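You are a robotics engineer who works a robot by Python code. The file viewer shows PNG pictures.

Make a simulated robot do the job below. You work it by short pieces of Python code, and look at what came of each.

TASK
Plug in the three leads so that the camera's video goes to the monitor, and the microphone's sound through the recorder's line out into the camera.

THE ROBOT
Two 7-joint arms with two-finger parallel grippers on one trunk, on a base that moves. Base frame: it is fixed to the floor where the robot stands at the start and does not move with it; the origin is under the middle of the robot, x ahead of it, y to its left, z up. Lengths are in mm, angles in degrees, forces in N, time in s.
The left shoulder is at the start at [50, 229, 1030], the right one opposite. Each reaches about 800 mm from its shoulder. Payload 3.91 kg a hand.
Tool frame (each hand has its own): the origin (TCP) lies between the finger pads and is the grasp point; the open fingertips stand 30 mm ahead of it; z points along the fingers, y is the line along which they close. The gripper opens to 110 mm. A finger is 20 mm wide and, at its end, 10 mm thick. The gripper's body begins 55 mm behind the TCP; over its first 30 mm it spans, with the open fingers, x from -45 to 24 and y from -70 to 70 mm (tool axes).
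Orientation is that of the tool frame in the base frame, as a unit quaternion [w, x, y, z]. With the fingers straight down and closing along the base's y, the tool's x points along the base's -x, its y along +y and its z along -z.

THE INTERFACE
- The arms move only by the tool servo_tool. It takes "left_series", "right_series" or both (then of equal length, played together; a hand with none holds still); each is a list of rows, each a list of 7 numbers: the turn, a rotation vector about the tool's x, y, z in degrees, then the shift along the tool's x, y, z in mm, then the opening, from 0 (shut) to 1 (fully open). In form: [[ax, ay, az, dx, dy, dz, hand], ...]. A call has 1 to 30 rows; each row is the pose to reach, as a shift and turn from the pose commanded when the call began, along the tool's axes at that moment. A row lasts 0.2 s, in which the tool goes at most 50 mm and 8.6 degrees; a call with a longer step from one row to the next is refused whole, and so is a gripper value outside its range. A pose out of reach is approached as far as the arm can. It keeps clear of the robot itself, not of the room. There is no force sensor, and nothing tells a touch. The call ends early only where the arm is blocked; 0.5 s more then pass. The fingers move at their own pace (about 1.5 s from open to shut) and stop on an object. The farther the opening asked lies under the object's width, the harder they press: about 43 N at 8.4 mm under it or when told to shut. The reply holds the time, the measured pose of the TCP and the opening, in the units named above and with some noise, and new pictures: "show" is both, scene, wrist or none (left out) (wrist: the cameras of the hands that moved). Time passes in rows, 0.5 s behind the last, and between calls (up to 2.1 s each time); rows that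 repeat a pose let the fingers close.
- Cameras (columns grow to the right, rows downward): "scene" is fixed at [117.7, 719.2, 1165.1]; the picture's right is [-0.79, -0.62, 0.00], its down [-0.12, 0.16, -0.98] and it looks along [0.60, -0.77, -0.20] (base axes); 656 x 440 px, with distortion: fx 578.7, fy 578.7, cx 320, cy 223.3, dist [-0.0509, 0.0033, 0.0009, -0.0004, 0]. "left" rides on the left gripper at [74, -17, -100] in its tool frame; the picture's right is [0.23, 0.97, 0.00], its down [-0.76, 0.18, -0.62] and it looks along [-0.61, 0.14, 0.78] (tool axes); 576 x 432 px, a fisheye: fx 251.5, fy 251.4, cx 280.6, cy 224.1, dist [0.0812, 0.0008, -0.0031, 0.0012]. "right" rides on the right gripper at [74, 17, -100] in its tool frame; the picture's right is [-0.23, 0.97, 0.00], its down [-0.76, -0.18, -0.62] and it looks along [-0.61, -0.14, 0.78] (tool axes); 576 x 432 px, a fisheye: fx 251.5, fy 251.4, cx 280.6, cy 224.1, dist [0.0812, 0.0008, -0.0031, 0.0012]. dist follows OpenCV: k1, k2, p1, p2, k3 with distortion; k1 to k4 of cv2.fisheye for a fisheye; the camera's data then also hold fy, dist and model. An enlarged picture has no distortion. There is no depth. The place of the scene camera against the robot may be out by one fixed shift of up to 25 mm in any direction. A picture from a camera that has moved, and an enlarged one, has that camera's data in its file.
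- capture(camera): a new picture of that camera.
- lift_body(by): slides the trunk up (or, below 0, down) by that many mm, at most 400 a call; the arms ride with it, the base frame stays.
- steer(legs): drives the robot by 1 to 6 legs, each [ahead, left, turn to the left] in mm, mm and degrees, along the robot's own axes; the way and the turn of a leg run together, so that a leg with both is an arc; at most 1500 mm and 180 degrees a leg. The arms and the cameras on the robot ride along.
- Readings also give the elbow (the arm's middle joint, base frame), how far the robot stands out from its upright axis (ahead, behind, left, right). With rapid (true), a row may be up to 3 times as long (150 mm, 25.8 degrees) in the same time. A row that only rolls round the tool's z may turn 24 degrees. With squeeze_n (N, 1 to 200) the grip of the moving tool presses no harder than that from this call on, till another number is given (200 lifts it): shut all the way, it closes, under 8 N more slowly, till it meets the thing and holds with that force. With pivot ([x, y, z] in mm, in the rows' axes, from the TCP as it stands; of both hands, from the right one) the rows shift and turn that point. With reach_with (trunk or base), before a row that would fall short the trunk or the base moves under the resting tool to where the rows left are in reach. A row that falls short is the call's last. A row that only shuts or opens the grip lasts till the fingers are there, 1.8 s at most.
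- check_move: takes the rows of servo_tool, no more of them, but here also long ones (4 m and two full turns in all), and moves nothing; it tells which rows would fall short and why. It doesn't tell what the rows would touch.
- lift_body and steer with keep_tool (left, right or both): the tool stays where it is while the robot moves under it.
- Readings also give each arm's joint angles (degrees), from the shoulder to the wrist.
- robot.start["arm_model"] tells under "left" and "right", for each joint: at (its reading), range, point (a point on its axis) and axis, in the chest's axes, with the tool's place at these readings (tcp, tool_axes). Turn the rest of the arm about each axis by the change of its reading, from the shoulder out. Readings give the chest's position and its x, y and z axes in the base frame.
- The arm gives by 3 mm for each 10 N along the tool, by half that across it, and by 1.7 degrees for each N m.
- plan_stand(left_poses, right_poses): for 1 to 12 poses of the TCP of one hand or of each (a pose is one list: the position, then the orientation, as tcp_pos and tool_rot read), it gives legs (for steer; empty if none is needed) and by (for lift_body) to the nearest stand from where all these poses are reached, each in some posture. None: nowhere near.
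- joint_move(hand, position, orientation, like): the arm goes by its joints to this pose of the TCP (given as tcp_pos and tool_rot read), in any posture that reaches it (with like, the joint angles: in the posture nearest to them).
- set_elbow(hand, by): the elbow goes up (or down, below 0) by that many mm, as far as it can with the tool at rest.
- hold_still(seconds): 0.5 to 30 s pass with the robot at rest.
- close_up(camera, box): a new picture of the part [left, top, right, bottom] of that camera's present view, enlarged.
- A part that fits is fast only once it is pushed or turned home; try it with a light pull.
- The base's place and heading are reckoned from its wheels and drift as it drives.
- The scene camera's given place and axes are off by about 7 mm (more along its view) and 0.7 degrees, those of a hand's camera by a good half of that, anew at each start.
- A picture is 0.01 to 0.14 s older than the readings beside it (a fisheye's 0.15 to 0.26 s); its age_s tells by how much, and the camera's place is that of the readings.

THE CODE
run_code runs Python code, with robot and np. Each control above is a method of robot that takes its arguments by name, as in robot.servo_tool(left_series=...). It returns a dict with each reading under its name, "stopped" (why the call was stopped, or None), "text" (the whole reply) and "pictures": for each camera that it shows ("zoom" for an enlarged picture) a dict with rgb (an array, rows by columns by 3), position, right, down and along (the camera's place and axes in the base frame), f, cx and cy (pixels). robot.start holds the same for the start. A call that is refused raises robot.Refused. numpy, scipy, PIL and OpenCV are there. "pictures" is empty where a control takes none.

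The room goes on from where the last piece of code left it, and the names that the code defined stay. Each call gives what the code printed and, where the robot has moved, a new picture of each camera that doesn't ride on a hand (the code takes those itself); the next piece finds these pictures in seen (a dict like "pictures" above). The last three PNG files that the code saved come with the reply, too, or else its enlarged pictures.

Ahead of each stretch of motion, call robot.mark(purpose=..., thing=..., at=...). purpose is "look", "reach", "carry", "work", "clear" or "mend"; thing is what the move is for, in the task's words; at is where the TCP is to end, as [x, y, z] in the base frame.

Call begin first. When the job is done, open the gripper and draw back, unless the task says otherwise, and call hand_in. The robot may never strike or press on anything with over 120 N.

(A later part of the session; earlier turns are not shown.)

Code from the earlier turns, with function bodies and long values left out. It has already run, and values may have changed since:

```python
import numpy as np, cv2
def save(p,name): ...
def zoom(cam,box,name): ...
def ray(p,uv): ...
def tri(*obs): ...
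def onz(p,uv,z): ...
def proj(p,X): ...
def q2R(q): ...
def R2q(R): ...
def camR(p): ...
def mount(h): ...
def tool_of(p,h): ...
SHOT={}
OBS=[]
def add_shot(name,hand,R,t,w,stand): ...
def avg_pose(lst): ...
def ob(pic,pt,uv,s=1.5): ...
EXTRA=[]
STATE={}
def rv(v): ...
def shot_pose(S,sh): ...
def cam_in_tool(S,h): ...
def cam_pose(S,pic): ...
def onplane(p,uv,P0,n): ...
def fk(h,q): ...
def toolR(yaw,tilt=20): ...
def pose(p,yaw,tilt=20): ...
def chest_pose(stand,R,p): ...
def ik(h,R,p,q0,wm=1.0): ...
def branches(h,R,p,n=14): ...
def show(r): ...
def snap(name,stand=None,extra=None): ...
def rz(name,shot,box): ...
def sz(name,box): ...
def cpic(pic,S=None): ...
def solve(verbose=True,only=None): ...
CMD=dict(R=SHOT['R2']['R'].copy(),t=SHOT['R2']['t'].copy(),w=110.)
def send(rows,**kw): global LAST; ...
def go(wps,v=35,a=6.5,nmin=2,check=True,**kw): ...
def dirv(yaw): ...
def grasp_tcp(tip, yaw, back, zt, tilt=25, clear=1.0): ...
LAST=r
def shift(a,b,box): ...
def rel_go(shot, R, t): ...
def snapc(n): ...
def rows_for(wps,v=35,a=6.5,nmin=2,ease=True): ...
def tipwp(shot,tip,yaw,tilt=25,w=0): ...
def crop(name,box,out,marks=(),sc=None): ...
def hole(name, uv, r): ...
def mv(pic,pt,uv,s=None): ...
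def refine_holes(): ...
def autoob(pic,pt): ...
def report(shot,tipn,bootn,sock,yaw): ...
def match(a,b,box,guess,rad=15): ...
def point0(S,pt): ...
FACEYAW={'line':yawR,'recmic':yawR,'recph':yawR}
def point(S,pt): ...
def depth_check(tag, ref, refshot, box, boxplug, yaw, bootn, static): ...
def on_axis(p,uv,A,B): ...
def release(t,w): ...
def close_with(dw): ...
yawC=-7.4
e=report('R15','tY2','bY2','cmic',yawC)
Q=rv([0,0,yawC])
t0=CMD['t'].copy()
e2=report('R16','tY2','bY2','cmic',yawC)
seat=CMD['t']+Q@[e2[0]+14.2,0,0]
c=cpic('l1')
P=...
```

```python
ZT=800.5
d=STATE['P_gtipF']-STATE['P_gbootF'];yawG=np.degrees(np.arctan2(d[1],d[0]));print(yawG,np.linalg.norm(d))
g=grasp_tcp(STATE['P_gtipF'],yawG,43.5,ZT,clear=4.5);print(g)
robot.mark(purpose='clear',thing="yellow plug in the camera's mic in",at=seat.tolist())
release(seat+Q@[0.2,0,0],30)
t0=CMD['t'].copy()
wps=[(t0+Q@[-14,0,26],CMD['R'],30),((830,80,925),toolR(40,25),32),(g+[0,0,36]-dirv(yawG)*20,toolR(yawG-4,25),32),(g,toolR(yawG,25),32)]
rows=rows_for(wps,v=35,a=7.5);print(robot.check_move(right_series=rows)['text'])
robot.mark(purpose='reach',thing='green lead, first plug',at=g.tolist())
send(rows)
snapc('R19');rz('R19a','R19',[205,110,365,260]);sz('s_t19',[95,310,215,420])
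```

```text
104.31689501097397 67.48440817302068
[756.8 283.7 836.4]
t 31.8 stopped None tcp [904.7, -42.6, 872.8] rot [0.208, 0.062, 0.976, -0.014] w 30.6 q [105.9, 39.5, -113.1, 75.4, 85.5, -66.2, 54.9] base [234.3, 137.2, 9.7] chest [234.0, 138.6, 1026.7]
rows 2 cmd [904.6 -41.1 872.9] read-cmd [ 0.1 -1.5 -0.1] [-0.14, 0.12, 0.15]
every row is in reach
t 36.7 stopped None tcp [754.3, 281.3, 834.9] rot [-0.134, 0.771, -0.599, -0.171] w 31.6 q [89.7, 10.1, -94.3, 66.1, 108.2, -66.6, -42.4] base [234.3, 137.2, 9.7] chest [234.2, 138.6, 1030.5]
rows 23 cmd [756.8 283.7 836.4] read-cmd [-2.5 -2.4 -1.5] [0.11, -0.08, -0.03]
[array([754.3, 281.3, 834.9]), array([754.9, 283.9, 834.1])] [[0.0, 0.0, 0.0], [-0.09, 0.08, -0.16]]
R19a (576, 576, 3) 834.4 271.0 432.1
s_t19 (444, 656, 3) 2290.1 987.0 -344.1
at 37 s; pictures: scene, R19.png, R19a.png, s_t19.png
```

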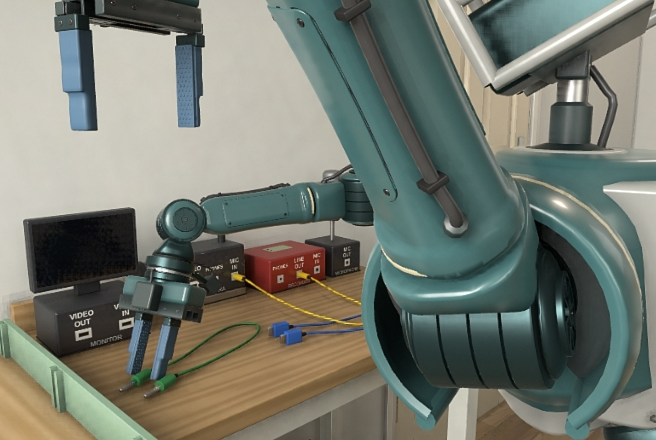

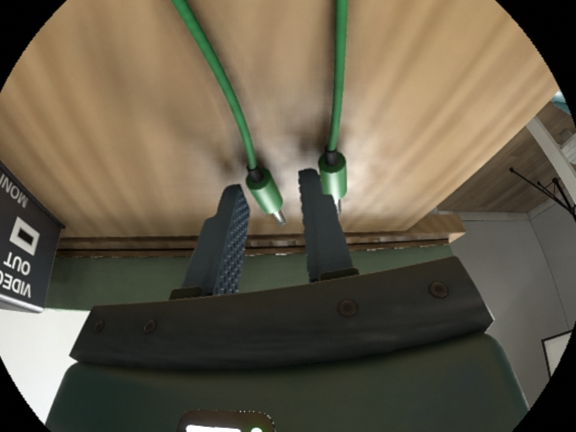

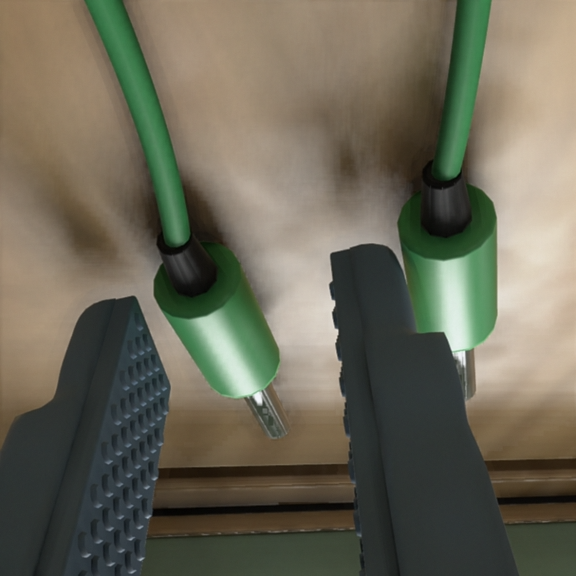

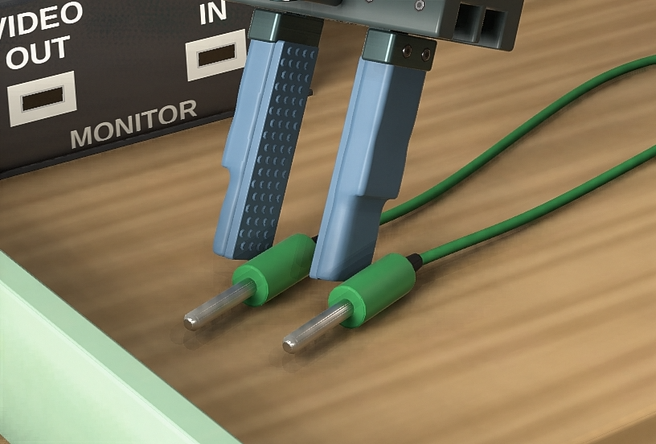

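```python
sz('s_t19b',[110,345,190,399]);rz('R19c','R19',[0,195,60,275])
R,t=shot_pose(STATE,'R19');c=cpic('s_t19b');w=31.6/2+.7
m=[proj(c,t+R@[sx*10,sy*w,30]) for sx in(-1,1) for sy in(-1,1)];print(m);crop('s_t19b',(150,120,480,330),'c1.png',m)
c=cpic('R19a');print([proj(c,STATE['P_'+k]) for k in ['gtipF','gbootF','gbootN']])
```

```text
s_t19b (444, 656, 3) 4643.8 1703.1 -980.2
R19c (576, 576, 3) 972.0 1641.1 223.0
[array([165.9, 253.2]), array([322.1, 290.2]), array([243.4, 256.2]), array([397.3, 292.4])]
[array([284.4, 440.3]), array([193.1, 249.7]), array([466.4, 186. ])]
at 37 s; pictures: s_t19b.png, R19c.png, c1.png
```

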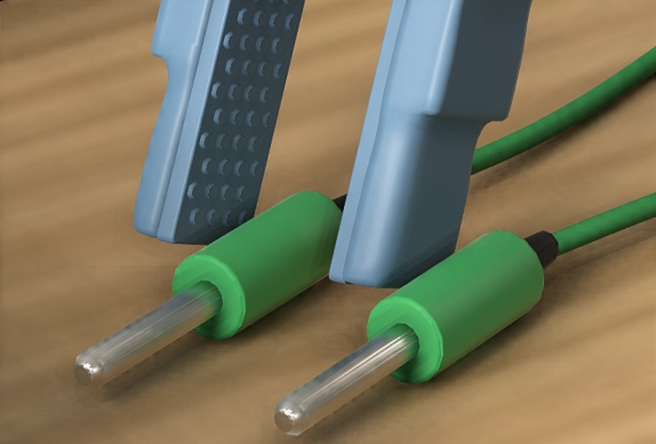

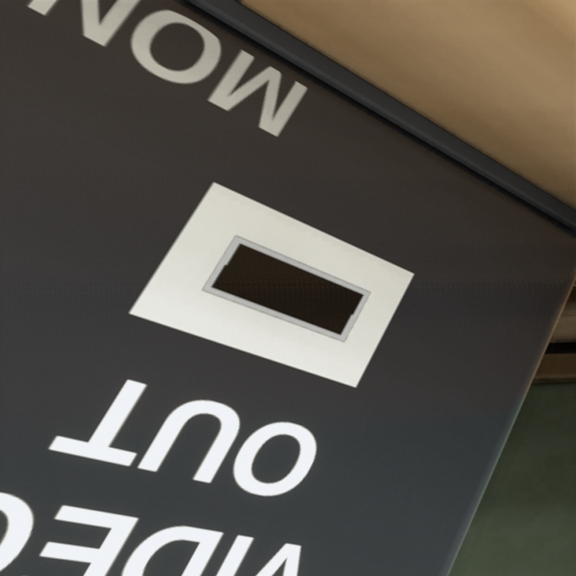

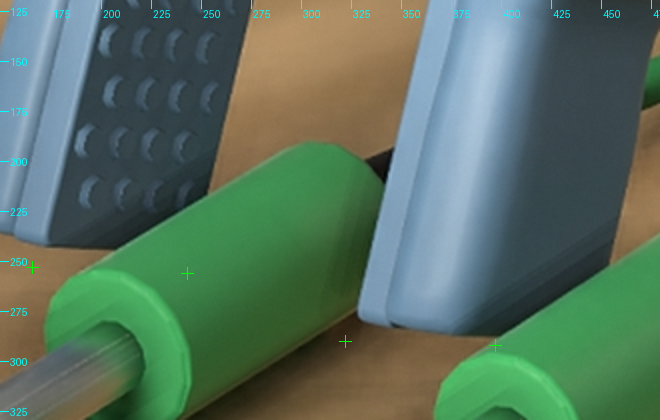

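```python
def diagc(p):
    p=np.array(p,float);h=lambda a:np.r_[a,1];x=np.cross(np.cross(h(p[0]),h(p[2])),np.cross(h(p[1]),h(p[3])));return x[:2]/x[2]
ob('R19c','mvout',diagc([(213,182),(414,273),(357,387),(129,313)]),1.5)
ob('s_t19b',('F','R19',-1,-1),(172,243),2);ob('s_t19b',('F','R19',-1,1),(327.5,279.5),2)
ob('s_t19',('F','R19',-1,1,'s'),(406.5,53),1);ob('s_t19',('F','R19',1,1,'s'),(425,55),1)
for pt,uv,s in [('gtipF',(278,431),4),('gbootF',(174,241),3),('gbootN',(443,173),3),(('F','R19',1,-1),(134,295),2),(('F','R19',1,1),(330.5,253),2)]: ob('R19a',pt,uv,s)
SHOT['R19']['sig']=[2,2,2,.3,.3,.3]
solve(only=['shot_R19','P_g','vin','mv','cam_'])
R,t=shot_pose(STATE,'R19');print('tip in tool',R.T@(STATE['P_gtipF']-t),'boot',R.T@(STATE['P_gbootF']-t),'true-cmd',t-CMD['t'])
d=STATE['P_gtipF']-STATE['P_gbootF'];yawG=np.degrees(np.arctan2(d[1],d[0]))
ztG=(STATE['P_gtipF'][2]+STATE['P_gbootF'][2])/2-8
g=grasp_tcp(STATE['P_gtipF'],yawG,44.5,ztG,clear=2.0);print(yawG,ztG,g,g-t, np.degrees(np.arctan2(-R[0,1],R[1,1])))
```

```text
cam_scene [-6.73, -0.03, -6.12, 1.0, -0.29, -0.12] +- [3.56, 4.27, 2.18, 0.11, 0.13, 0.1]
cam_left [0.18, 0.75, -0.17, -0.14, 0.24, 0.06] +- [3.44, 3.37, 3.53, 0.34, 0.33, 0.31]
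cam_right [-1.72, 4.83, 6.7, -0.24, -0.33, 0.05] +- [0.46, 0.35, 0.6, 0.15, 0.13, 0.1]
shot_R19 [-1.56, 0.0, 1.09, 0.03, -0.01, -0.45] +- [1.05, 0.92, 0.78, 0.26, 0.17, 0.23]
P_gtipN [705.13, 327.17, 807.73] +- [1.2, 1.05, 1.05]
P_gtipF [743.36, 338.12, 807.72] +- [1.19, 1.05, 1.03]
P_gbootN [722.29, 261.83, 807.94] +- [1.04, 0.95, 0.94]
P_gbootF [760.36, 272.72, 807.84] +- [1.04, 0.93, 0.92]
P_vin [903.2, 220.9, 827.97] +- [0.84, 0.8, 0.78]
P_mvout [914.11, 289.78, 827.91] +- [0.99, 0.92, 0.86]
rms 0.4105921169624358 cost 36.826440938386284
tip in tool [-39.1  -3.8  49.1] boot [22.  -4.7 20.3] true-cmd [-3.8 -1.1 -0.8]
104.56932616232784 799.7763742739963 [757.7 282.8 833.2] [ 4.7  0.2 -2.4] 103.76046954215728
at 37 s; pictures: none, as the robot has not moved
```

```python
def close_with(dw,w=0.24,dyaw=0):
    d=CMD['R'].T@np.array(dw,float);a=CMD['R'].T@np.array([0,0,dyaw]);row=[*map(float,a),*map(float,d)]
    return send([row+[w+.02],row+[w],row+[0]])
close_with(g-t,0.24,0.7)
snapc('R20');rz('R20b','R20',[235,150,315,245]);sz('s_t20',[110,345,190,399])
```

```text
t 37.8 stopped None tcp [759.8, 283.9, 832.6] rot [-0.134, 0.774, -0.594, -0.174] w 13.5 q [89.2, 9.3, -93.9, 63.7, 108.5, -67.4, -44.8] base [234.3, 137.2, 9.7] chest [234.2, 138.6, 1030.5]
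rows 3 cmd [761.5 283.9 834. ] read-cmd [-1.7 -0.  -1.4] [0.37, 0.06, -0.03]
[array([759.8, 283.9, 832.6]), array([761.4, 285. , 833.2])] [[0.0, 0.0, 0.0], [-0.25, -0.04, -0.02]]
R20b (576, 576, 3) 1484.2 322.4 451.2
s_t20 (444, 656, 3) 4643.8 1703.1 -980.2
at 38 s; pictures: scene, R20.png, R20b.png, s_t20.png
```

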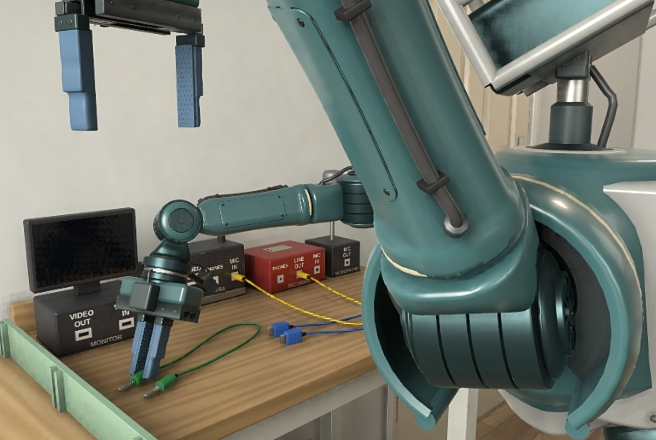

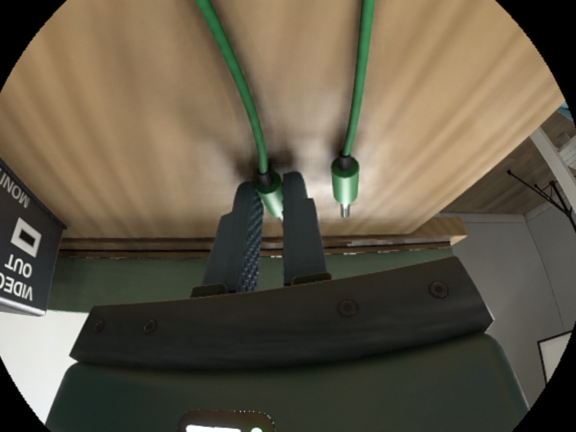

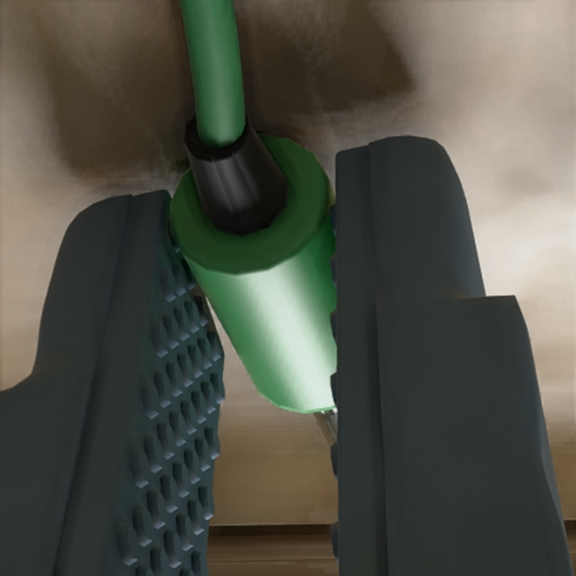

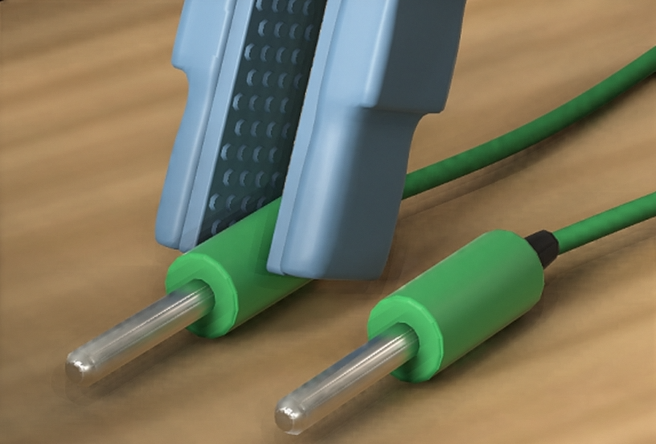

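```python
c=cpic('R6c');a,b=onz(c,(16,132),802.5),onz(c,(575,31),802.5);u=b-a;print('mic yaw',np.degrees(np.arctan2(-u[0],u[1])))
c=cpic('R1a');a,b=onz(c,(19,268),802.5),onz(c,(214,250),802.5);u=b-a;print('mic yaw',np.degrees(np.arctan2(-u[0],u[1])))
c=cpic('R2a');a,b=onz(c,(41,267),802.5),onz(c,(232,275),802.5);u=b-a;print('mic yaw',np.degrees(np.arctan2(-u[0],u[1])))
c=cpic('R2a');a,b=onz(c,(268,276),802.5),onz(c,(555,276),802.5);u=b-a;print('rec yaw',np.degrees(np.arctan2(-u[0],u[1])))
c=cpic('s_rec');a,b=onz(c,(444,290),ZT),onz(c,(628,243),ZT);u=b-a;print('mic yaw scene',np.degrees(np.arctan2(-u[0],u[1])))
u=STATE['P_mvout']-STATE['P_vin'];print('mon yaw',np.degrees(np.arctan2(-u[0],u[1])))
ob('s_t20',('T','R20','tG1'),(73.5,369.5),2);ob('R20b',('T','R20','bG1'),(217,137),4);ob('s_t20',('F','R20',-1,1),(266,271),2);ob('s_t20',('F','R20',-1,-1),(179,252),3)
SHOT['R20']['sig']=[2,2,2,.3,.3,.3]
STATE['P_tG1']=np.array([-39,0,47.]);STATE['P_bG1']=np.array([22,0,19.])
EXTRA.append(lambda S:[S['P_tG1'][1]/.5,S['P_bG1'][1]/.3,(S['P_tG1'][1]-S['P_bG1'][1])/.3,(np.linalg.norm(S['P_tG1']-S['P_bG1'])-67.6)/.4])
EXTRA.append(lambda S:(point(S,('T','R20','tG1'))-S['P_gtipF'])/[2,.7,.4])
EXTRA.append(lambda S:(point(S,('T','R20','bG1'))-S['P_gbootF'])/[2,.7,.4])
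solve(only=['shot_R20','G1'])
```

```text
mic yaw -9.933701407764492
mic yaw -9.883108321190473
mic yaw -10.149446758404453
rec yaw -6.918368390557027
mic yaw scene 170.5218649456085
mon yaw -9.005233774217578
shot_R20 [-0.01, -1.79, 0.24, 0.03, -0.01, 0.03] +- [1.07, 0.95, 0.81, 0.3, 0.3, 0.29]
P_tG1 [-41.76, 0.07, 47.76] +- [0.57, 0.28, 0.59]
P_bG1 [19.26, 0.07, 18.74] +- [0.39, 0.21, 0.68]
rms 0.47111001404012576 cost 45.03728611472579
  big s_t20 ('F', 'R20', -1, -1) [12.2  2.3]
at 38 s; pictures: none, as the robot has not moved
```

```python
OBS[:]=[o for o in OBS if not(o[0]=='s_t20' and o[1]==('F','R20',-1,-1))]
solve(only=['G1'])
yawM=-9.9;FACEYAW['micout']=yawM
tipT=STATE['P_tG1'].copy();tipT[1]=0;ax=STATE['P_tG1']-STATE['P_bG1'];tilt=np.degrees(np.arctan2(ax[2],-ax[0]));print(tilt)
S=STATE['P_micout'];n=dirv(yawM)
end=tipwp('R6',S-n*9,yawM,tilt)
t0=CMD['t'].copy()
wps=[(t0+[8,-12,45],toolR(98,25),0),((812,130,925),toolR(58,25),0),((800,-110,930),toolR(15,25),0),(end[0]-n*14+[0,40,52],toolR(-6,25),0),(end[0]-n*8+[0,2,8],end[1],0),end]
rows=rows_for(wps,v=40,a=7.5);print(robot.check_move(right_series=rows)['text'],end[0])
robot.mark(purpose='carry',thing="green lead's plug to the microphone's mic out",at=end[0].tolist())
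send(rows)
snapc('R21');rz('R21a','R21',[150,110,400,290]);rz('R21b','R21',[235,150,315,245]);sz('s_t21',[305,230,385,295])
```

```text
P_tG1 [-42.08, -0.0, 47.67] +- [0.55, 0.28, 0.61]
P_bG1 [19.1, 0.03, 18.87] +- [0.38, 0.21, 0.68]
rms 0.4080346078008366 cost 38.814594884555675
25.213745792220184
every row is in reach [ 789.2 -308.1  852.2]
t 42.4 stopped None tcp [788.3, -308.5, 848.9] rot [0.215, 0.081, 0.973, -0.021] w 13.5 q [108.2, 85.1, -111.2, 95.0, 77.8, -65.3, 32.2] base [234.3, 137.2, 9.7] chest [234.3, 138.6, 1030.8]
rows 21 cmd [ 789.2 -308.1  852.2] read-cmd [-0.9 -0.4 -3.3] [0.04, 0.37, 0.04]
[array([ 788.3, -308.5,  848.9]), array([ 788.8, -307.1,  850.3])] [[0.0, 0.0, 0.0], [-0.05, -0.19, 0.01]]
R21a (576, 576, 3) 511.8 302.6 346.6
R21b (576, 576, 3) 1484.2 322.4 451.2
s_t21 (444, 656, 3) 3943.0 157.2 -45.5
at 42 s; pictures: scene, R21a.png, R21b.png, s_t21.png
```

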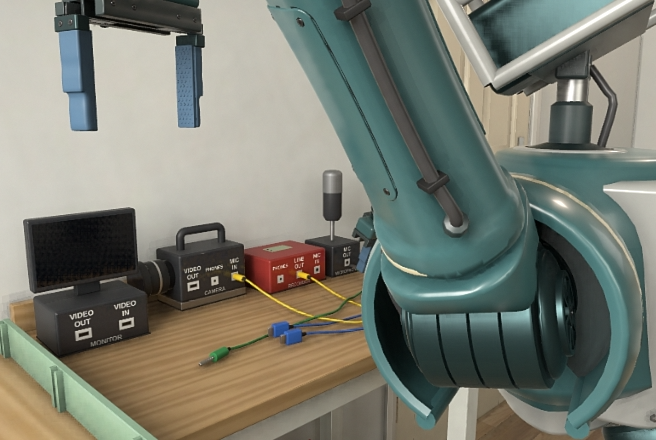

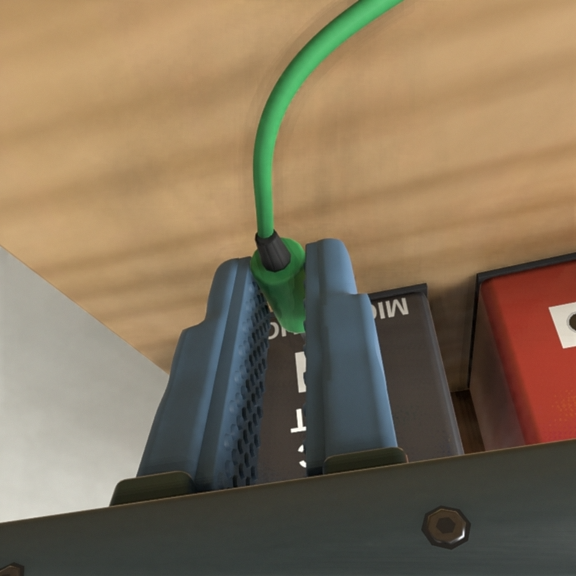

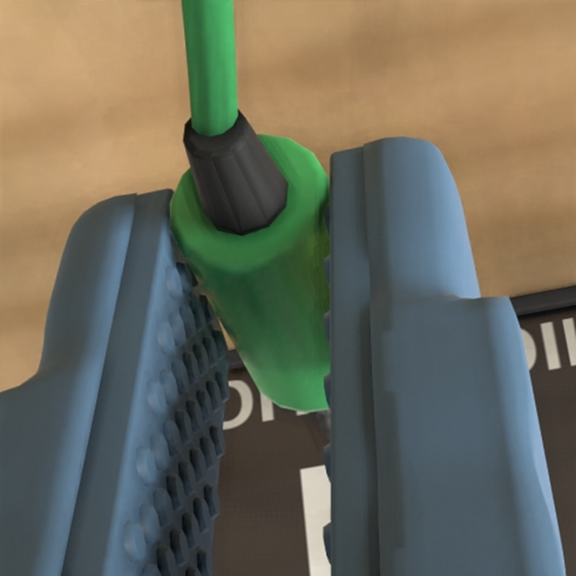

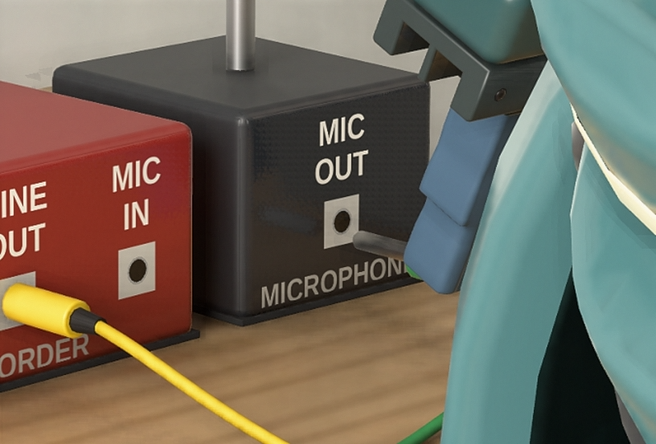

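```python
rz('R21c','R21',[265,215,305,265]);rz('R21d','R21',[375,180,455,240])
R,t=shot_pose(STATE,'R21');c=cpic('s_t21');m=[proj(c,t+R@STATE['P_tG1']),proj(c,STATE['P_micout'])];print(m)
crop('s_t21',(315,190,445,290),'c1.png',m)
print('plug in hand',match('R20b','R21b',(175,110,300,260),(0,0)))
```

```text
R21c (576, 576, 3) 2148.7 250.1 150.7
R21d (576, 576, 3) 1408.4 -548.8 379.4
[array([358.9, 238. ]), array([341.3, 221. ])]
plug in hand (array([ 2.8, -7.4]), np.float32(0.23960753))
at 42 s; pictures: R21c.png, R21d.png, c1.png
```

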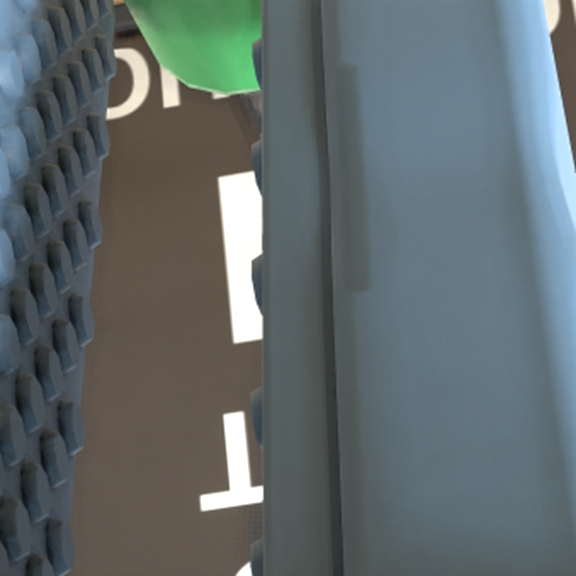

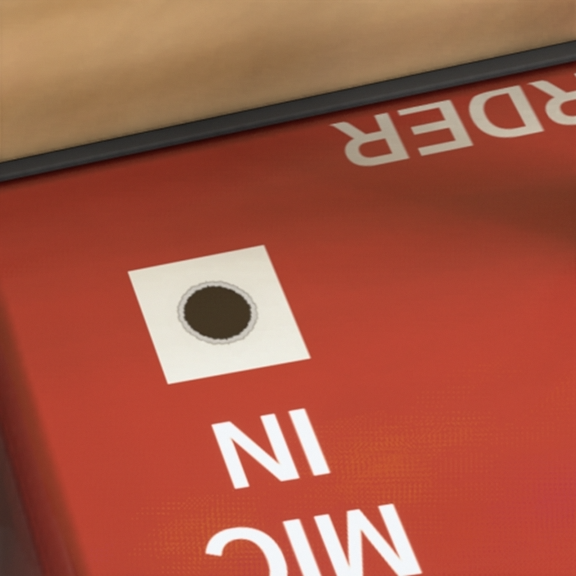

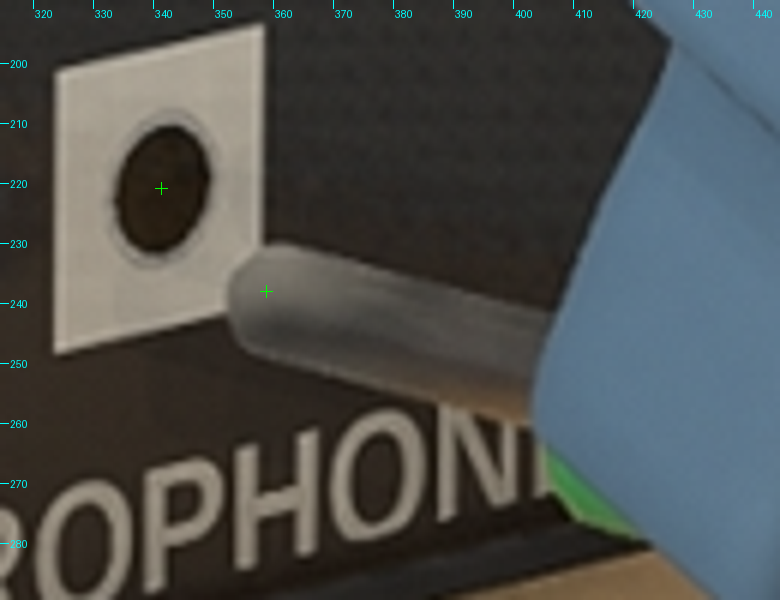

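```python
ob('R21c',('C',None,'micout',-8,-8.1),(218,177.5),2.5);ob('R21c',('C',None,'micout',-8,8.1),(233.5,344),2.5)
ob('R21d','recmic',diagc([(128,270.5),(264.5,245),(310.5,358),(167,384)]),1.2)
autoob('s_t21','micout');autoob('s_t21','recmic')
ob('s_t21',('T','R21','tG1'),(356.6,238.1),1);ob('R21b',('T','R21','bG1'),(214,127),4);ob('s_t21',('T','R21','rs1'),(501,95),1.2)
SHOT['R21']['sig']=[2,2,2,.3,.3,.3]
solve(only=['shot_R21','G1','mic'])
e=report('R21','tG1','bG1','micout',yawM)
R,t=shot_pose(STATE,'R21');c=cpic('s_t21');tip=t+R@STATE['P_tG1']
for pit in (-2,0,2):
    d=proj(c,tip-20*(dirv(yawM)+[0,0,np.radians(pit)]))-proj(c,tip);print(pit,d[1]/d[0])
```

```text
s_t21 micout pred [341.3 221. ] found [341.6 221.2]
s_t21 recmic pred [136.9 270.1] found [137.1 270.1]
shot_R21 [0.63, 0.95, 0.97, 0.05, -0.45, -0.04] +- [0.75, 0.83, 0.58, 0.17, 0.19, 0.21]
P_micout [854.79, -320.09, 828.21] +- [0.76, 0.86, 0.71]
P_recmic [869.49, -229.19, 828.11] +- [0.66, 0.64, 0.64]
P_cmic [929.36, -43.46, 844.1] +- [0.54, 0.37, 0.55]
P_tG1 [-41.18, -0.11, 48.22] +- [0.39, 0.26, 0.55]
P_bG1 [19.63, 0.0, 18.89] +- [0.33, 0.19, 0.66]
rms 0.42256157531235716 cost 43.98032903079691
socket-tip (along,left,up) [8.99, -1.83, 3.44] axis yaw -9.74 pitch -0.26
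-2 0.22291455871379365
0 0.27117929091477005
2 0.3194924746600692
at 42 s; pictures: none, as the robot has not moved
```

```python
Q=rv([0,0,yawM]);t0=CMD['t'].copy()
robot.mark(purpose='work',thing="green plug into the microphone's mic out",at=(t0+Q@(e+[30,0,0])).tolist())
go([(t0+Q@(e*[.5,1,1]),CMD['R'],0),(t0+Q@(e+[4,0,0]),CMD['R'],0)],v=3,nmin=4)
snapc('R22');rz('R22c','R22',[265,205,305,255]);rz('R22d','R22',[385,170,465,230]);sz('s_t22',[305,230,385,295])
R,t=shot_pose(STATE,'R22');c=cpic('s_t22');m=[proj(c,t+R@STATE['P_tG1']),proj(c,STATE['P_micout'])];print(m)
crop('s_t22',(315,190,445,290),'c1.png',m)
print(match('s_t21','s_t22',(455,60,530,120),(-25,-20)),match('s_t21','s_t22',(305,110,375,190),(0,0)))
```

```text
t 43.9 stopped None tcp [799.2, -312.6, 853.9] rot [0.215, 0.081, 0.973, -0.02] w 13.5 q [107.9, 83.2, -110.6, 91.6, 79.4, -65.3, 30.3] base [234.3, 137.2, 9.7] chest [234.2, 138.6, 1030.8]
rows 7 cmd [ 801.7 -312.1  855.6] read-cmd [-2.5 -0.5 -1.7] [0.16, 0.36, 0.06]
[array([ 799.2, -312.6,  853.9]), array([ 800. , -310.7,  854.4])] [[0.0, 0.0, 0.0], [0.02, 0.01, 0.12]]
R22c (576, 576, 3) 2148.7 249.6 236.8
R22d (576, 576, 3) 1343.0 -583.2 439.8
s_t22 (444, 656, 3) 3943.0 157.2 -45.5
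[array([339.8, 220.8]), array([341.5, 221.1])]
(array([-22.1, -22.8]), np.float32(0.5809297)) (array([-0., -0.]), np.float32(0.99956244))
at 44 s; pictures: scene, R22d.png, s_t22.png, c1.png
```

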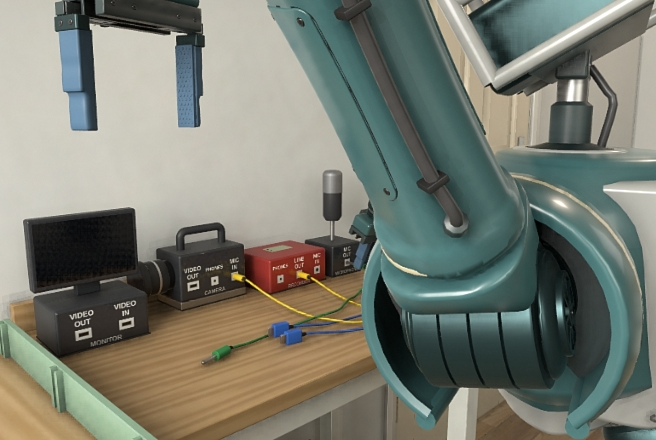

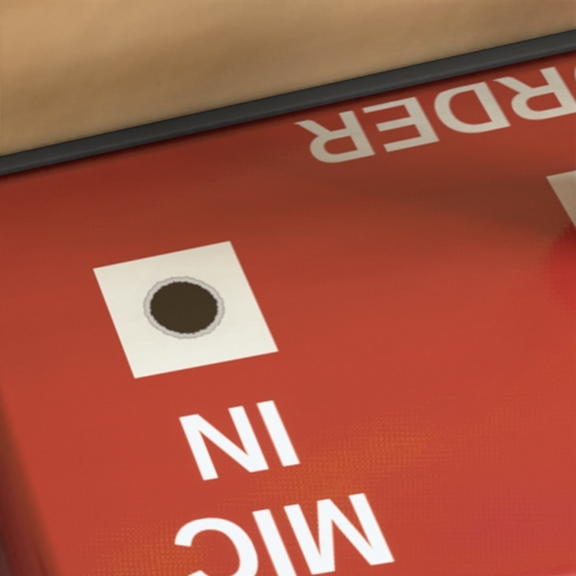

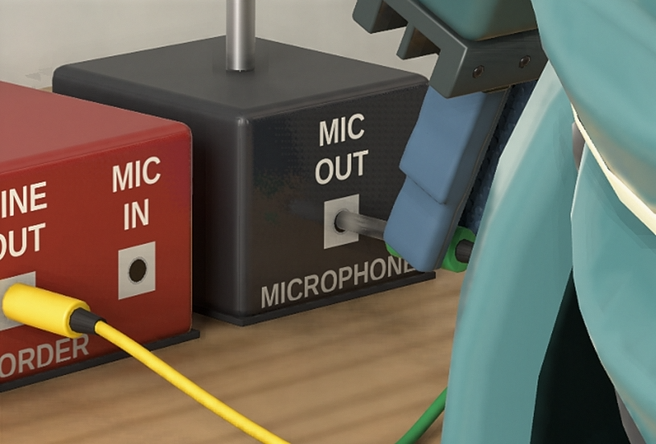

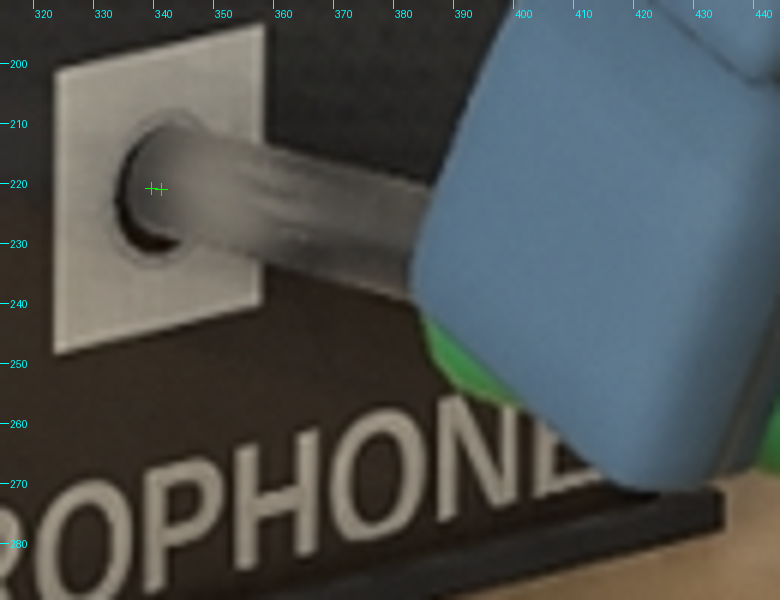

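```python
ob('R22d','recmic',diagc([(93,268),(230.5,241),(278,351),(135,378.5)]),1.2)
ob('s_t22',('T','R22','rs1'),(479,72),1);ob('s_t22',('T','R22','rs2'),(524,62),1)
SHOT['R22']['sig']=[2,2,2,.3,.3,.3]
solve(only=['shot_R22']);e2=report('R22','tG1','bG1','micout',yawM)
assert e2[0]<-1.5
seat=CMD['t']+Q@[e2[0]+30,0.3,-0.6]
go([(CMD['t']+Q@[6,0.3,-0.6],CMD['R'],0),(seat+Q@[3,0,0],CMD['R'],0)],v=6,nmin=4)
snapc('R23');rz('R23b','R23',[235,150,315,245]);sz('s_t23',[305,230,385,295]);rz('R23d','R23',[405,140,500,210])
print('mic',match('s_t22','s_t23',(200,20,290,130),(0,0)),(Q.T@(np.array(LAST['right_tcp_pos'])-SHOT['R22']['t'])))
```

```text
shot_R22 [0.55, 0.24, 0.39, -0.0, 0.06, 0.03] +- [0.81, 0.77, 0.61, 0.28, 0.16, 0.28]
rms 0.4210195167623307 cost 44.33467907190496
socket-tip (along,left,up) [-2.35, 0.62, 0.07] axis yaw -9.58 pitch -0.87
t 45.7 stopped None tcp [826.8, -315.5, 855.1] rot [0.21, 0.081, 0.974, -0.018] w 13.5 q [110.2, 77.4, -115.3, 83.3, 83.9, -63.1, 27.1] base [234.3, 137.3, 9.7] chest [233.4, 137.5, 1030.1]
rows 8 cmd [ 831.9 -317.1  855. ] read-cmd [-5.1  1.6  0.1] [0.43, 0.92, 0.11]
[array([ 826.8, -315.5,  855.1]), array([ 827.1, -315.5,  855. ])] [[0.0, 0.0, 0.0], [-0.23, 0.1, -0.05]]
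R23b (576, 576, 3) 1484.2 322.4 451.2
s_t23 (444, 656, 3) 3943.0 157.2 -45.5
R23d (576, 576, 3) 958.9 -506.5 524.0
mic (array([-0.1, -0. ]), np.float32(0.9974165)) [27.5  0.9  1. ]
at 46 s; pictures: scene, R23b.png, s_t23.png, R23d.png
```

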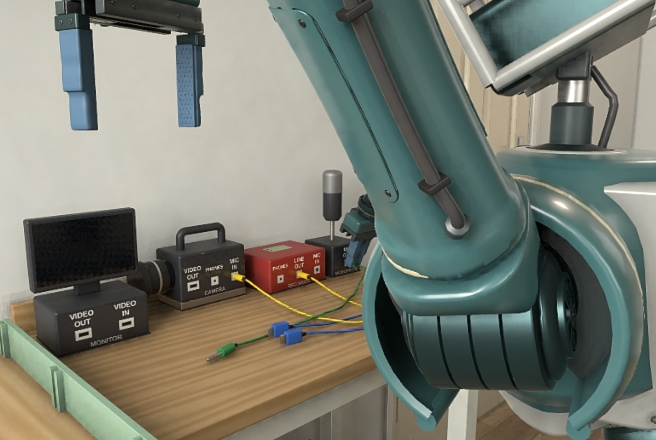

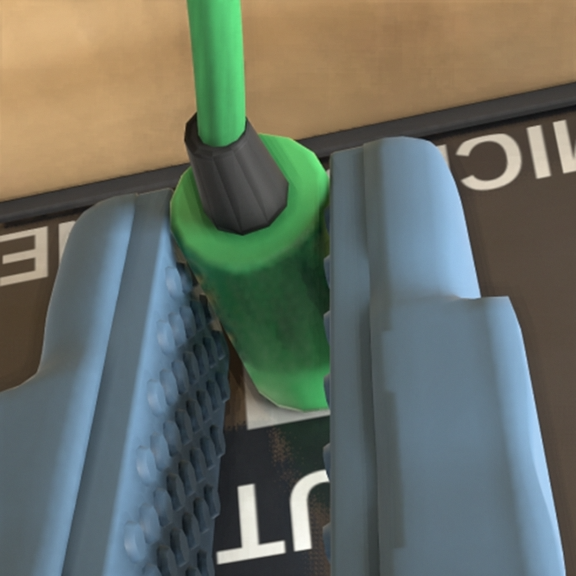

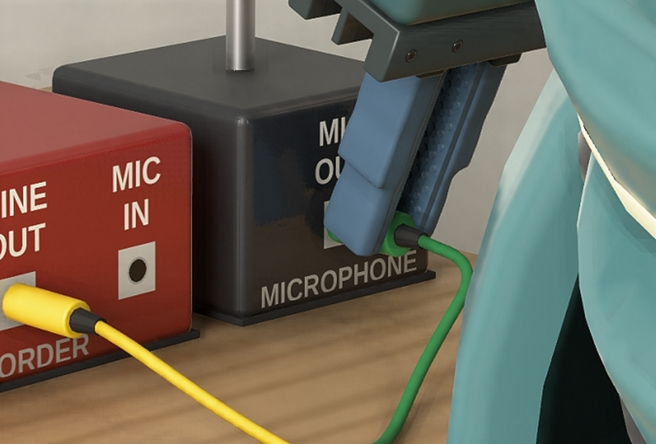

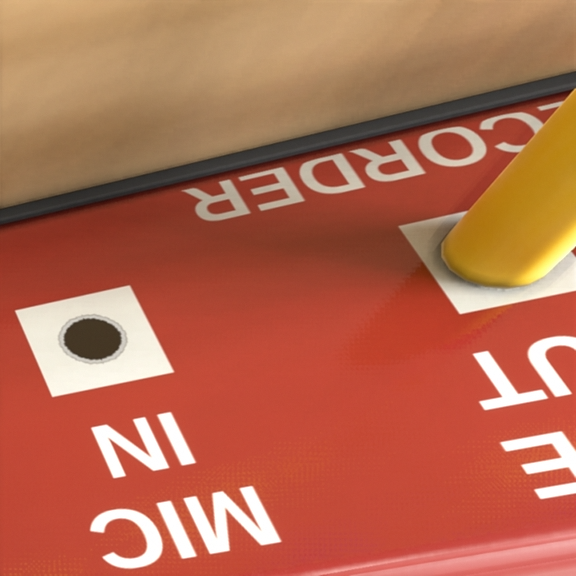

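```python
go([(seat+Q@[6,0,0],CMD['R'],0)],v=4,nmin=3)
depth_check('R24','s_t23','R23',[305,230,385,295],(385,212,425,256),yawM,'bG1',(200,20,290,130))
rz('R24b','R24',[235,150,315,245]);print('face in hand view',match('R23b','R24b',(230,412,322,565),(0,0),10))
```

```text
t 46.4 stopped None tcp [829.4, -317.4, 854.5] rot [0.21, 0.082, 0.974, -0.019] w 13.5 q [109.9, 76.9, -115.3, 82.5, 84.1, -62.9, 26.9] base [234.3, 137.2, 9.7] chest [233.1, 137.5, 1030.2]
rows 3 cmd [ 834.9 -317.6  855. ] read-cmd [-5.5  0.2 -0.5] [0.34, 0.93, -0.03]
[array([ 829.4, -317.4,  854.5]), array([ 829.9, -317. ,  854.3])] [[0.0, 0.0, 0.0], [-0.12, 0.12, 0.04]]
s_R24 (444, 656, 3) 3943.0 157.2 -45.5
plug shift px [-3.7 -1.1] 0.97 -> along,up [1.67, 0.04] read [2.7, -1.4, -0.5] device (array([-3. , -1.2]), np.float32(0.99682873))
R24b (576, 576, 3) 1484.2 322.4 451.2
face in hand view (array([-2. , -0.4]), np.float32(0.99578387))
at 47 s; pictures: scene, R24.png, s_R24.png, R24b.png
```

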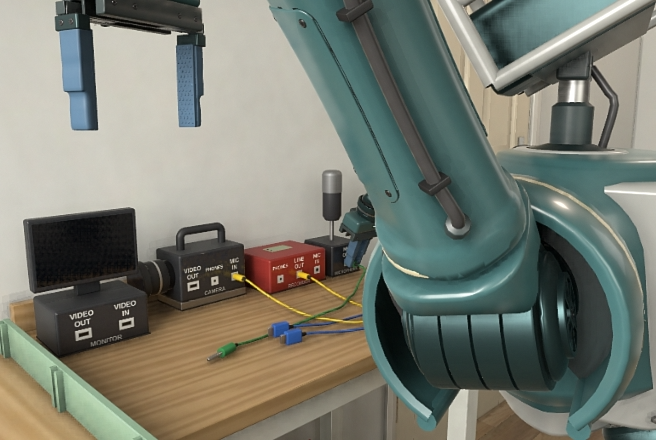

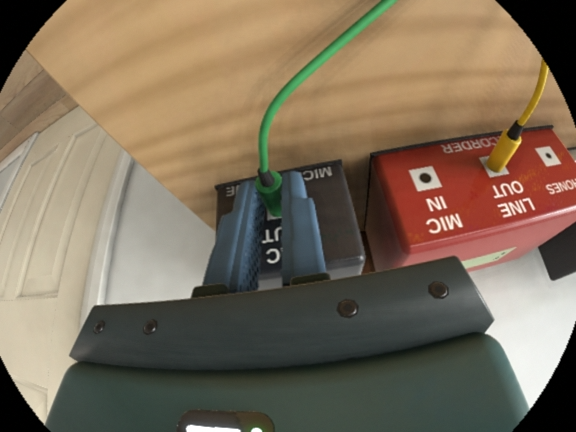

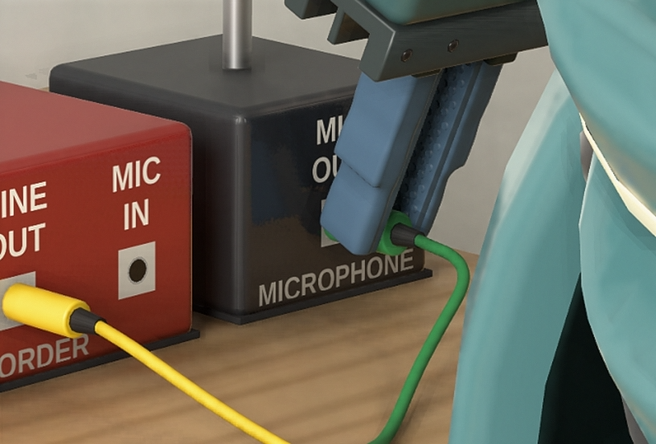

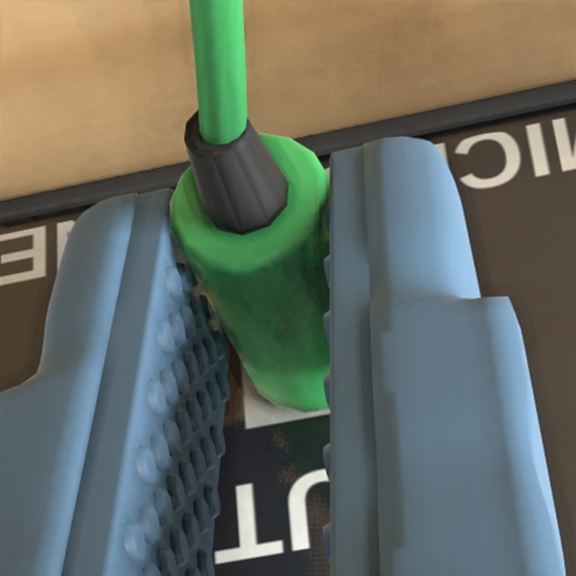

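```python
ob('R23d','recmic',diagc([(15,310),(131,285),(174.5,373),(51.5,397.5)]),1.2)
ob('R23b',('C',None,'micout',-8,8.1),(247,429),2.5);ob('s_t23',('T','R23','rs1'),(411.5,56),1);ob('s_t23',('T','R23','rs2'),(458,46),1)
ob('s_t23',('T','R23','bG1'),(421,241),1.5)
SHOT['R23']['sig']=[2,2,2,.3,.3,.3]
solve(only=['shot_R23','G1']);report('R23','tG1','bG1','micout',yawM)
# where the shoulder's rim would show if the plug were flush / 1 / 2 mm out
c=cpic('R23b');ms=[]
for gap,col in [(0,'red'),(2,'blue')]:
    for th in np.radians([-60,-40,-20,0,20]): ms.append((*proj(c,STATE['P_micout']+Q@[-gap-.7,7.5*np.sin(th),7.5*np.cos(th)]),col))
crop('R23b',(220,340,350,450),'c1.png',ms)
go([(seat+Q@[-0.3,0,0],CMD['R'],0)],v=5,nmin=3)
depth_check('R25','s_R24','R24',[305,230,385,295],(381,211,421,255),yawM,'bG1',(200,20,290,130))
rz('R25b','R25',[235,150,315,245]);print('face in hand view',match('R24b','R25b',(230,412,322,565),(0,0),10))
crop('R23b',(220,340,350,450),'c1.png',ms)
```

```text
shot_R23 [0.33, -0.06, -0.62, 0.04, 0.11, 0.12] +- [0.7, 0.71, 0.55, 0.2, 0.17, 0.24]
P_tG1 [-41.31, -0.12, 48.31] +- [0.38, 0.26, 0.55]
P_bG1 [19.47, 0.01, 19.23] +- [0.32, 0.19, 0.61]
rms 0.4234256669095468 cost 45.990304221428175
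socket-tip (along,left,up) [-29.77, -0.0, 1.01] axis yaw -9.54 pitch -1.38
t 47.4 stopped None tcp [829.4, -317.4, 854.1] rot [0.214, 0.081, 0.973, -0.02] w 13.5 q [110.0, 77.6, -115.1, 83.4, 83.4, -62.6, 27.4] base [234.5, 137.2, 9.7] chest [235.2, 138.5, 1030.4]
rows 4 cmd [ 828.7 -316.5  855. ] read-cmd [ 0.7 -0.9 -0.9] [0.17, 0.47, 0.06]
[array([ 829.4, -317.4,  854.1]), array([ 828.7, -315.8,  854.7])] [[0.0, 0.0, 0.0], [-0.1, 0.01, 0.07]]
s_R25 (444, 656, 3) 3943.0 157.2 -45.5
plug shift px [-0.1  0.8] 0.95 -> along,up [0.06, -0.28] read [-0.2, -0.2, -0.3] device (array([-0., -0.]), np.float32(0.99939364))
R25b (576, 576, 3) 1484.2 322.4 451.2
face in hand view (array([0. , 2.1]), np.float32(0.9979717))
at 47 s; pictures: scene, s_R25.png, R25b.png, c1.png
```

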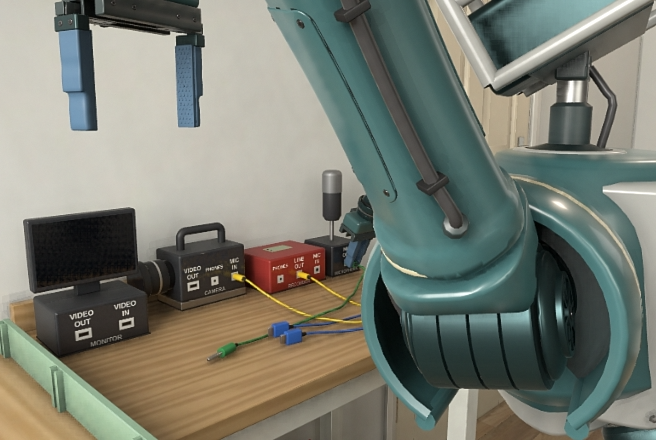

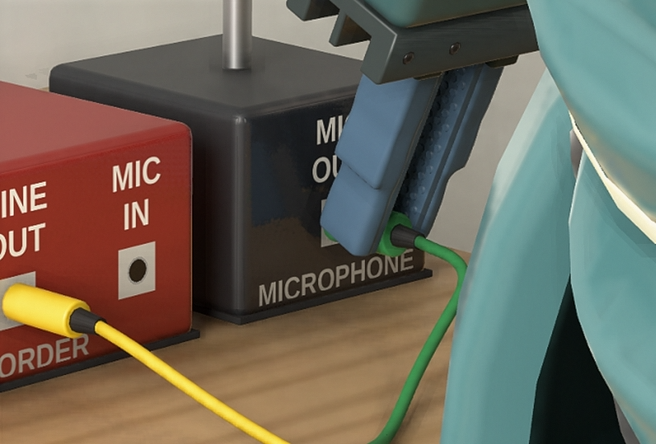

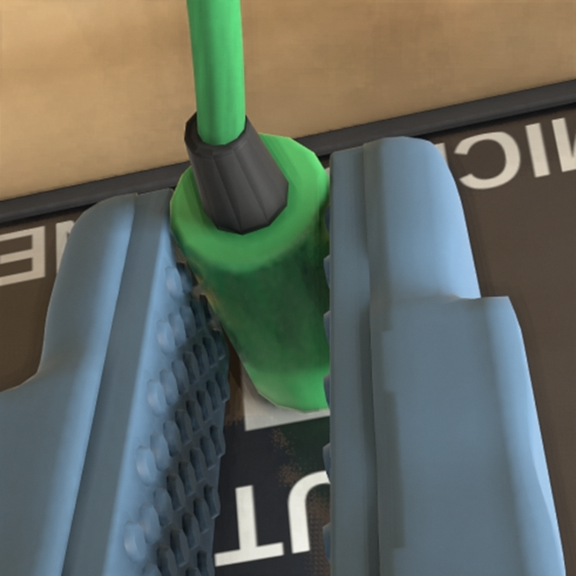

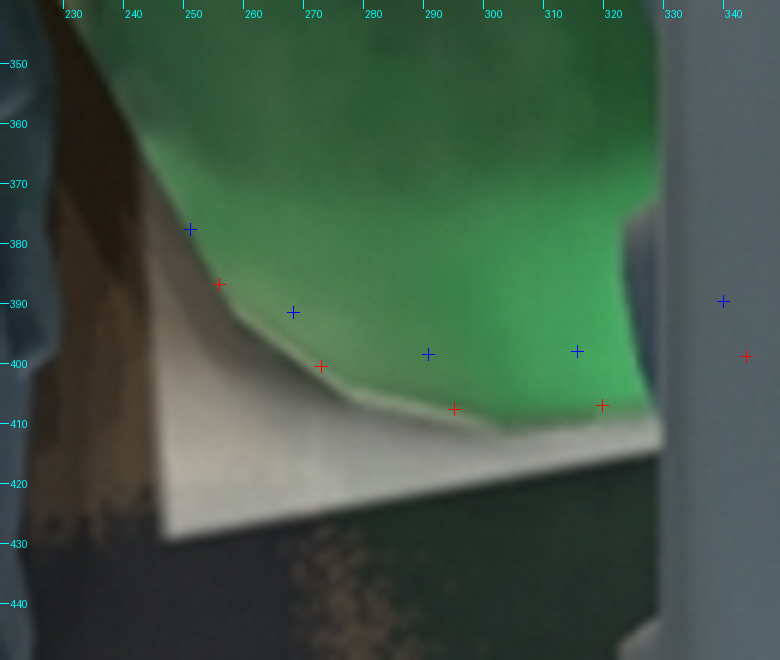

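```python
sz('s_g2',[195,325,275,379]);sz('s_b2',[245,305,325,359]);sz('s_all2',[180,250,380,385])
```

```text
s_g2 (444, 656, 3) 4694.6 1020.2 -825.9
s_b2 (444, 656, 3) 4730.0 614.7 -668.6
s_all2 (444, 656, 3) 1887.6 459.3 -87.0
at 47 s; pictures: s_g2.png, s_b2.png, s_all2.png
```

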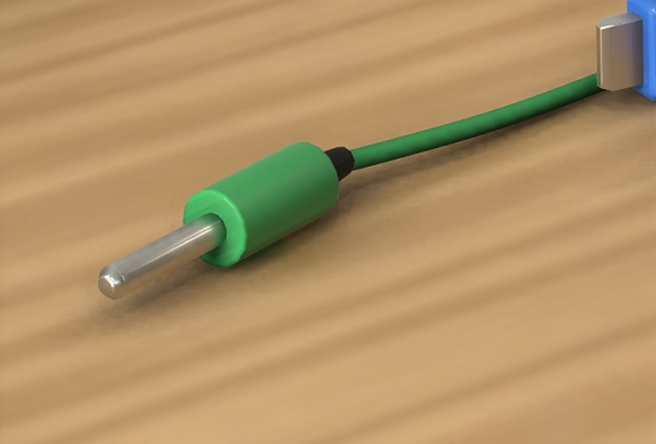

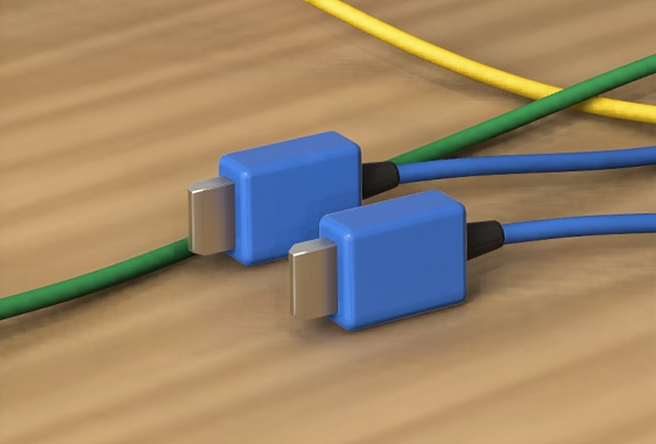

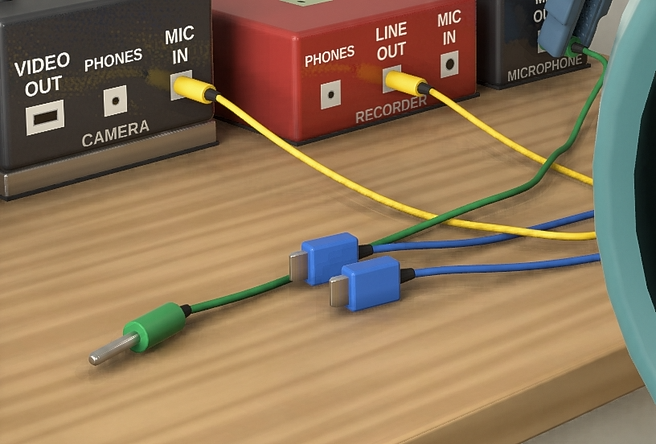

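```python
c=cpic('s_g2');tipN=onz(c,(108,283),807.8);bootN=onz(c,(350,160),807.9);d=tipN-bootN;yawG2=np.degrees(np.arctan2(d[1],d[0]));print(tipN,bootN,np.linalg.norm(d),yawG2)
print('cable',[onz(c,uv,802.3) for uv in [(500,117),(597,83)]])
g=grasp_tcp(tipN,yawG2,44,800.0,clear=3.5);off=np.array([3.0,1.0,0.8]);gc=g+off;print(g)
neutral=seat+Q@[1.2,0,0]
t0=CMD['t'].copy()
robot.mark(purpose='clear',thing="green plug in the microphone's mic out",at=neutral.tolist())
release(neutral,32)
t0=CMD['t'].copy()
wps=[(t0+Q@[-14,0,30],CMD['R'],32),((785,-130,925),toolR(35,25),34),(gc+[0,0,42]-dirv(yawG2)*20,toolR(yawG2-5,25),36),(gc,toolR(yawG2,25),36)]
rows=rows_for(wps,v=40,a=7.5);print(robot.check_move(right_series=rows)['text'])
robot.mark(purpose='reach',thing='green lead, second plug',at=gc.tolist())
send(rows)
snapc('R26');rz('R26a','R26',[205,110,365,260]);sz('s_t26',[195,325,275,379]);sz('s_t26b',[185,270,305,380])
```

```text
[728.9 201.6 807.8] [736.  135.4 807.9] 66.52142146884937 96.10063712197181
cable [array([738.6,  92.3, 802.3]), array([736. ,  67.2, 802.3])]
[734.9 145.2 834.9]
t 48.3 stopped None tcp [829.6, -317.8, 853.6] rot [0.218, 0.08, 0.972, -0.024] w 32.4 q [109.8, 77.4, -115.1, 83.4, 82.9, -62.3, 27.6] base [234.3, 137.2, 9.7] chest [234.8, 138.6, 1030.4]
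rows 2 cmd [ 830.1 -316.8  855. ] read-cmd [-0.5 -1.  -1.4] [-0.34, 0.04, 0.07]
every row is in reach
t 52.8 stopped None tcp [739.3, 146.3, 832.9] rot [-0.144, 0.727, -0.652, -0.161] w 35.6 q [97.0, 35.3, -103.6, 92.5, 109.8, -59.2, -35.3] base [234.3, 137.2, 9.7] chest [234.8, 139.1, 1027.1]
rows 21 cmd [737.9 146.2 835.7] read-cmd [ 1.4  0.1 -2.8] [-0.06, 0.03, 0.13]
[array([739.3, 146.3, 832.9]), array([740.5, 147.3, 834.7])] [[0.0, 0.0, 0.0], [0.0, -0.07, -0.03]]
R26a (576, 576, 3) 834.4 271.0 432.1
s_t26 (444, 656, 3) 4694.6 1020.2 -825.9
s_t26b (444, 656, 3) 2316.5 629.7 -186.9
at 53 s; pictures: scene, R26a.png, s_t26.png, s_t26b.png
```

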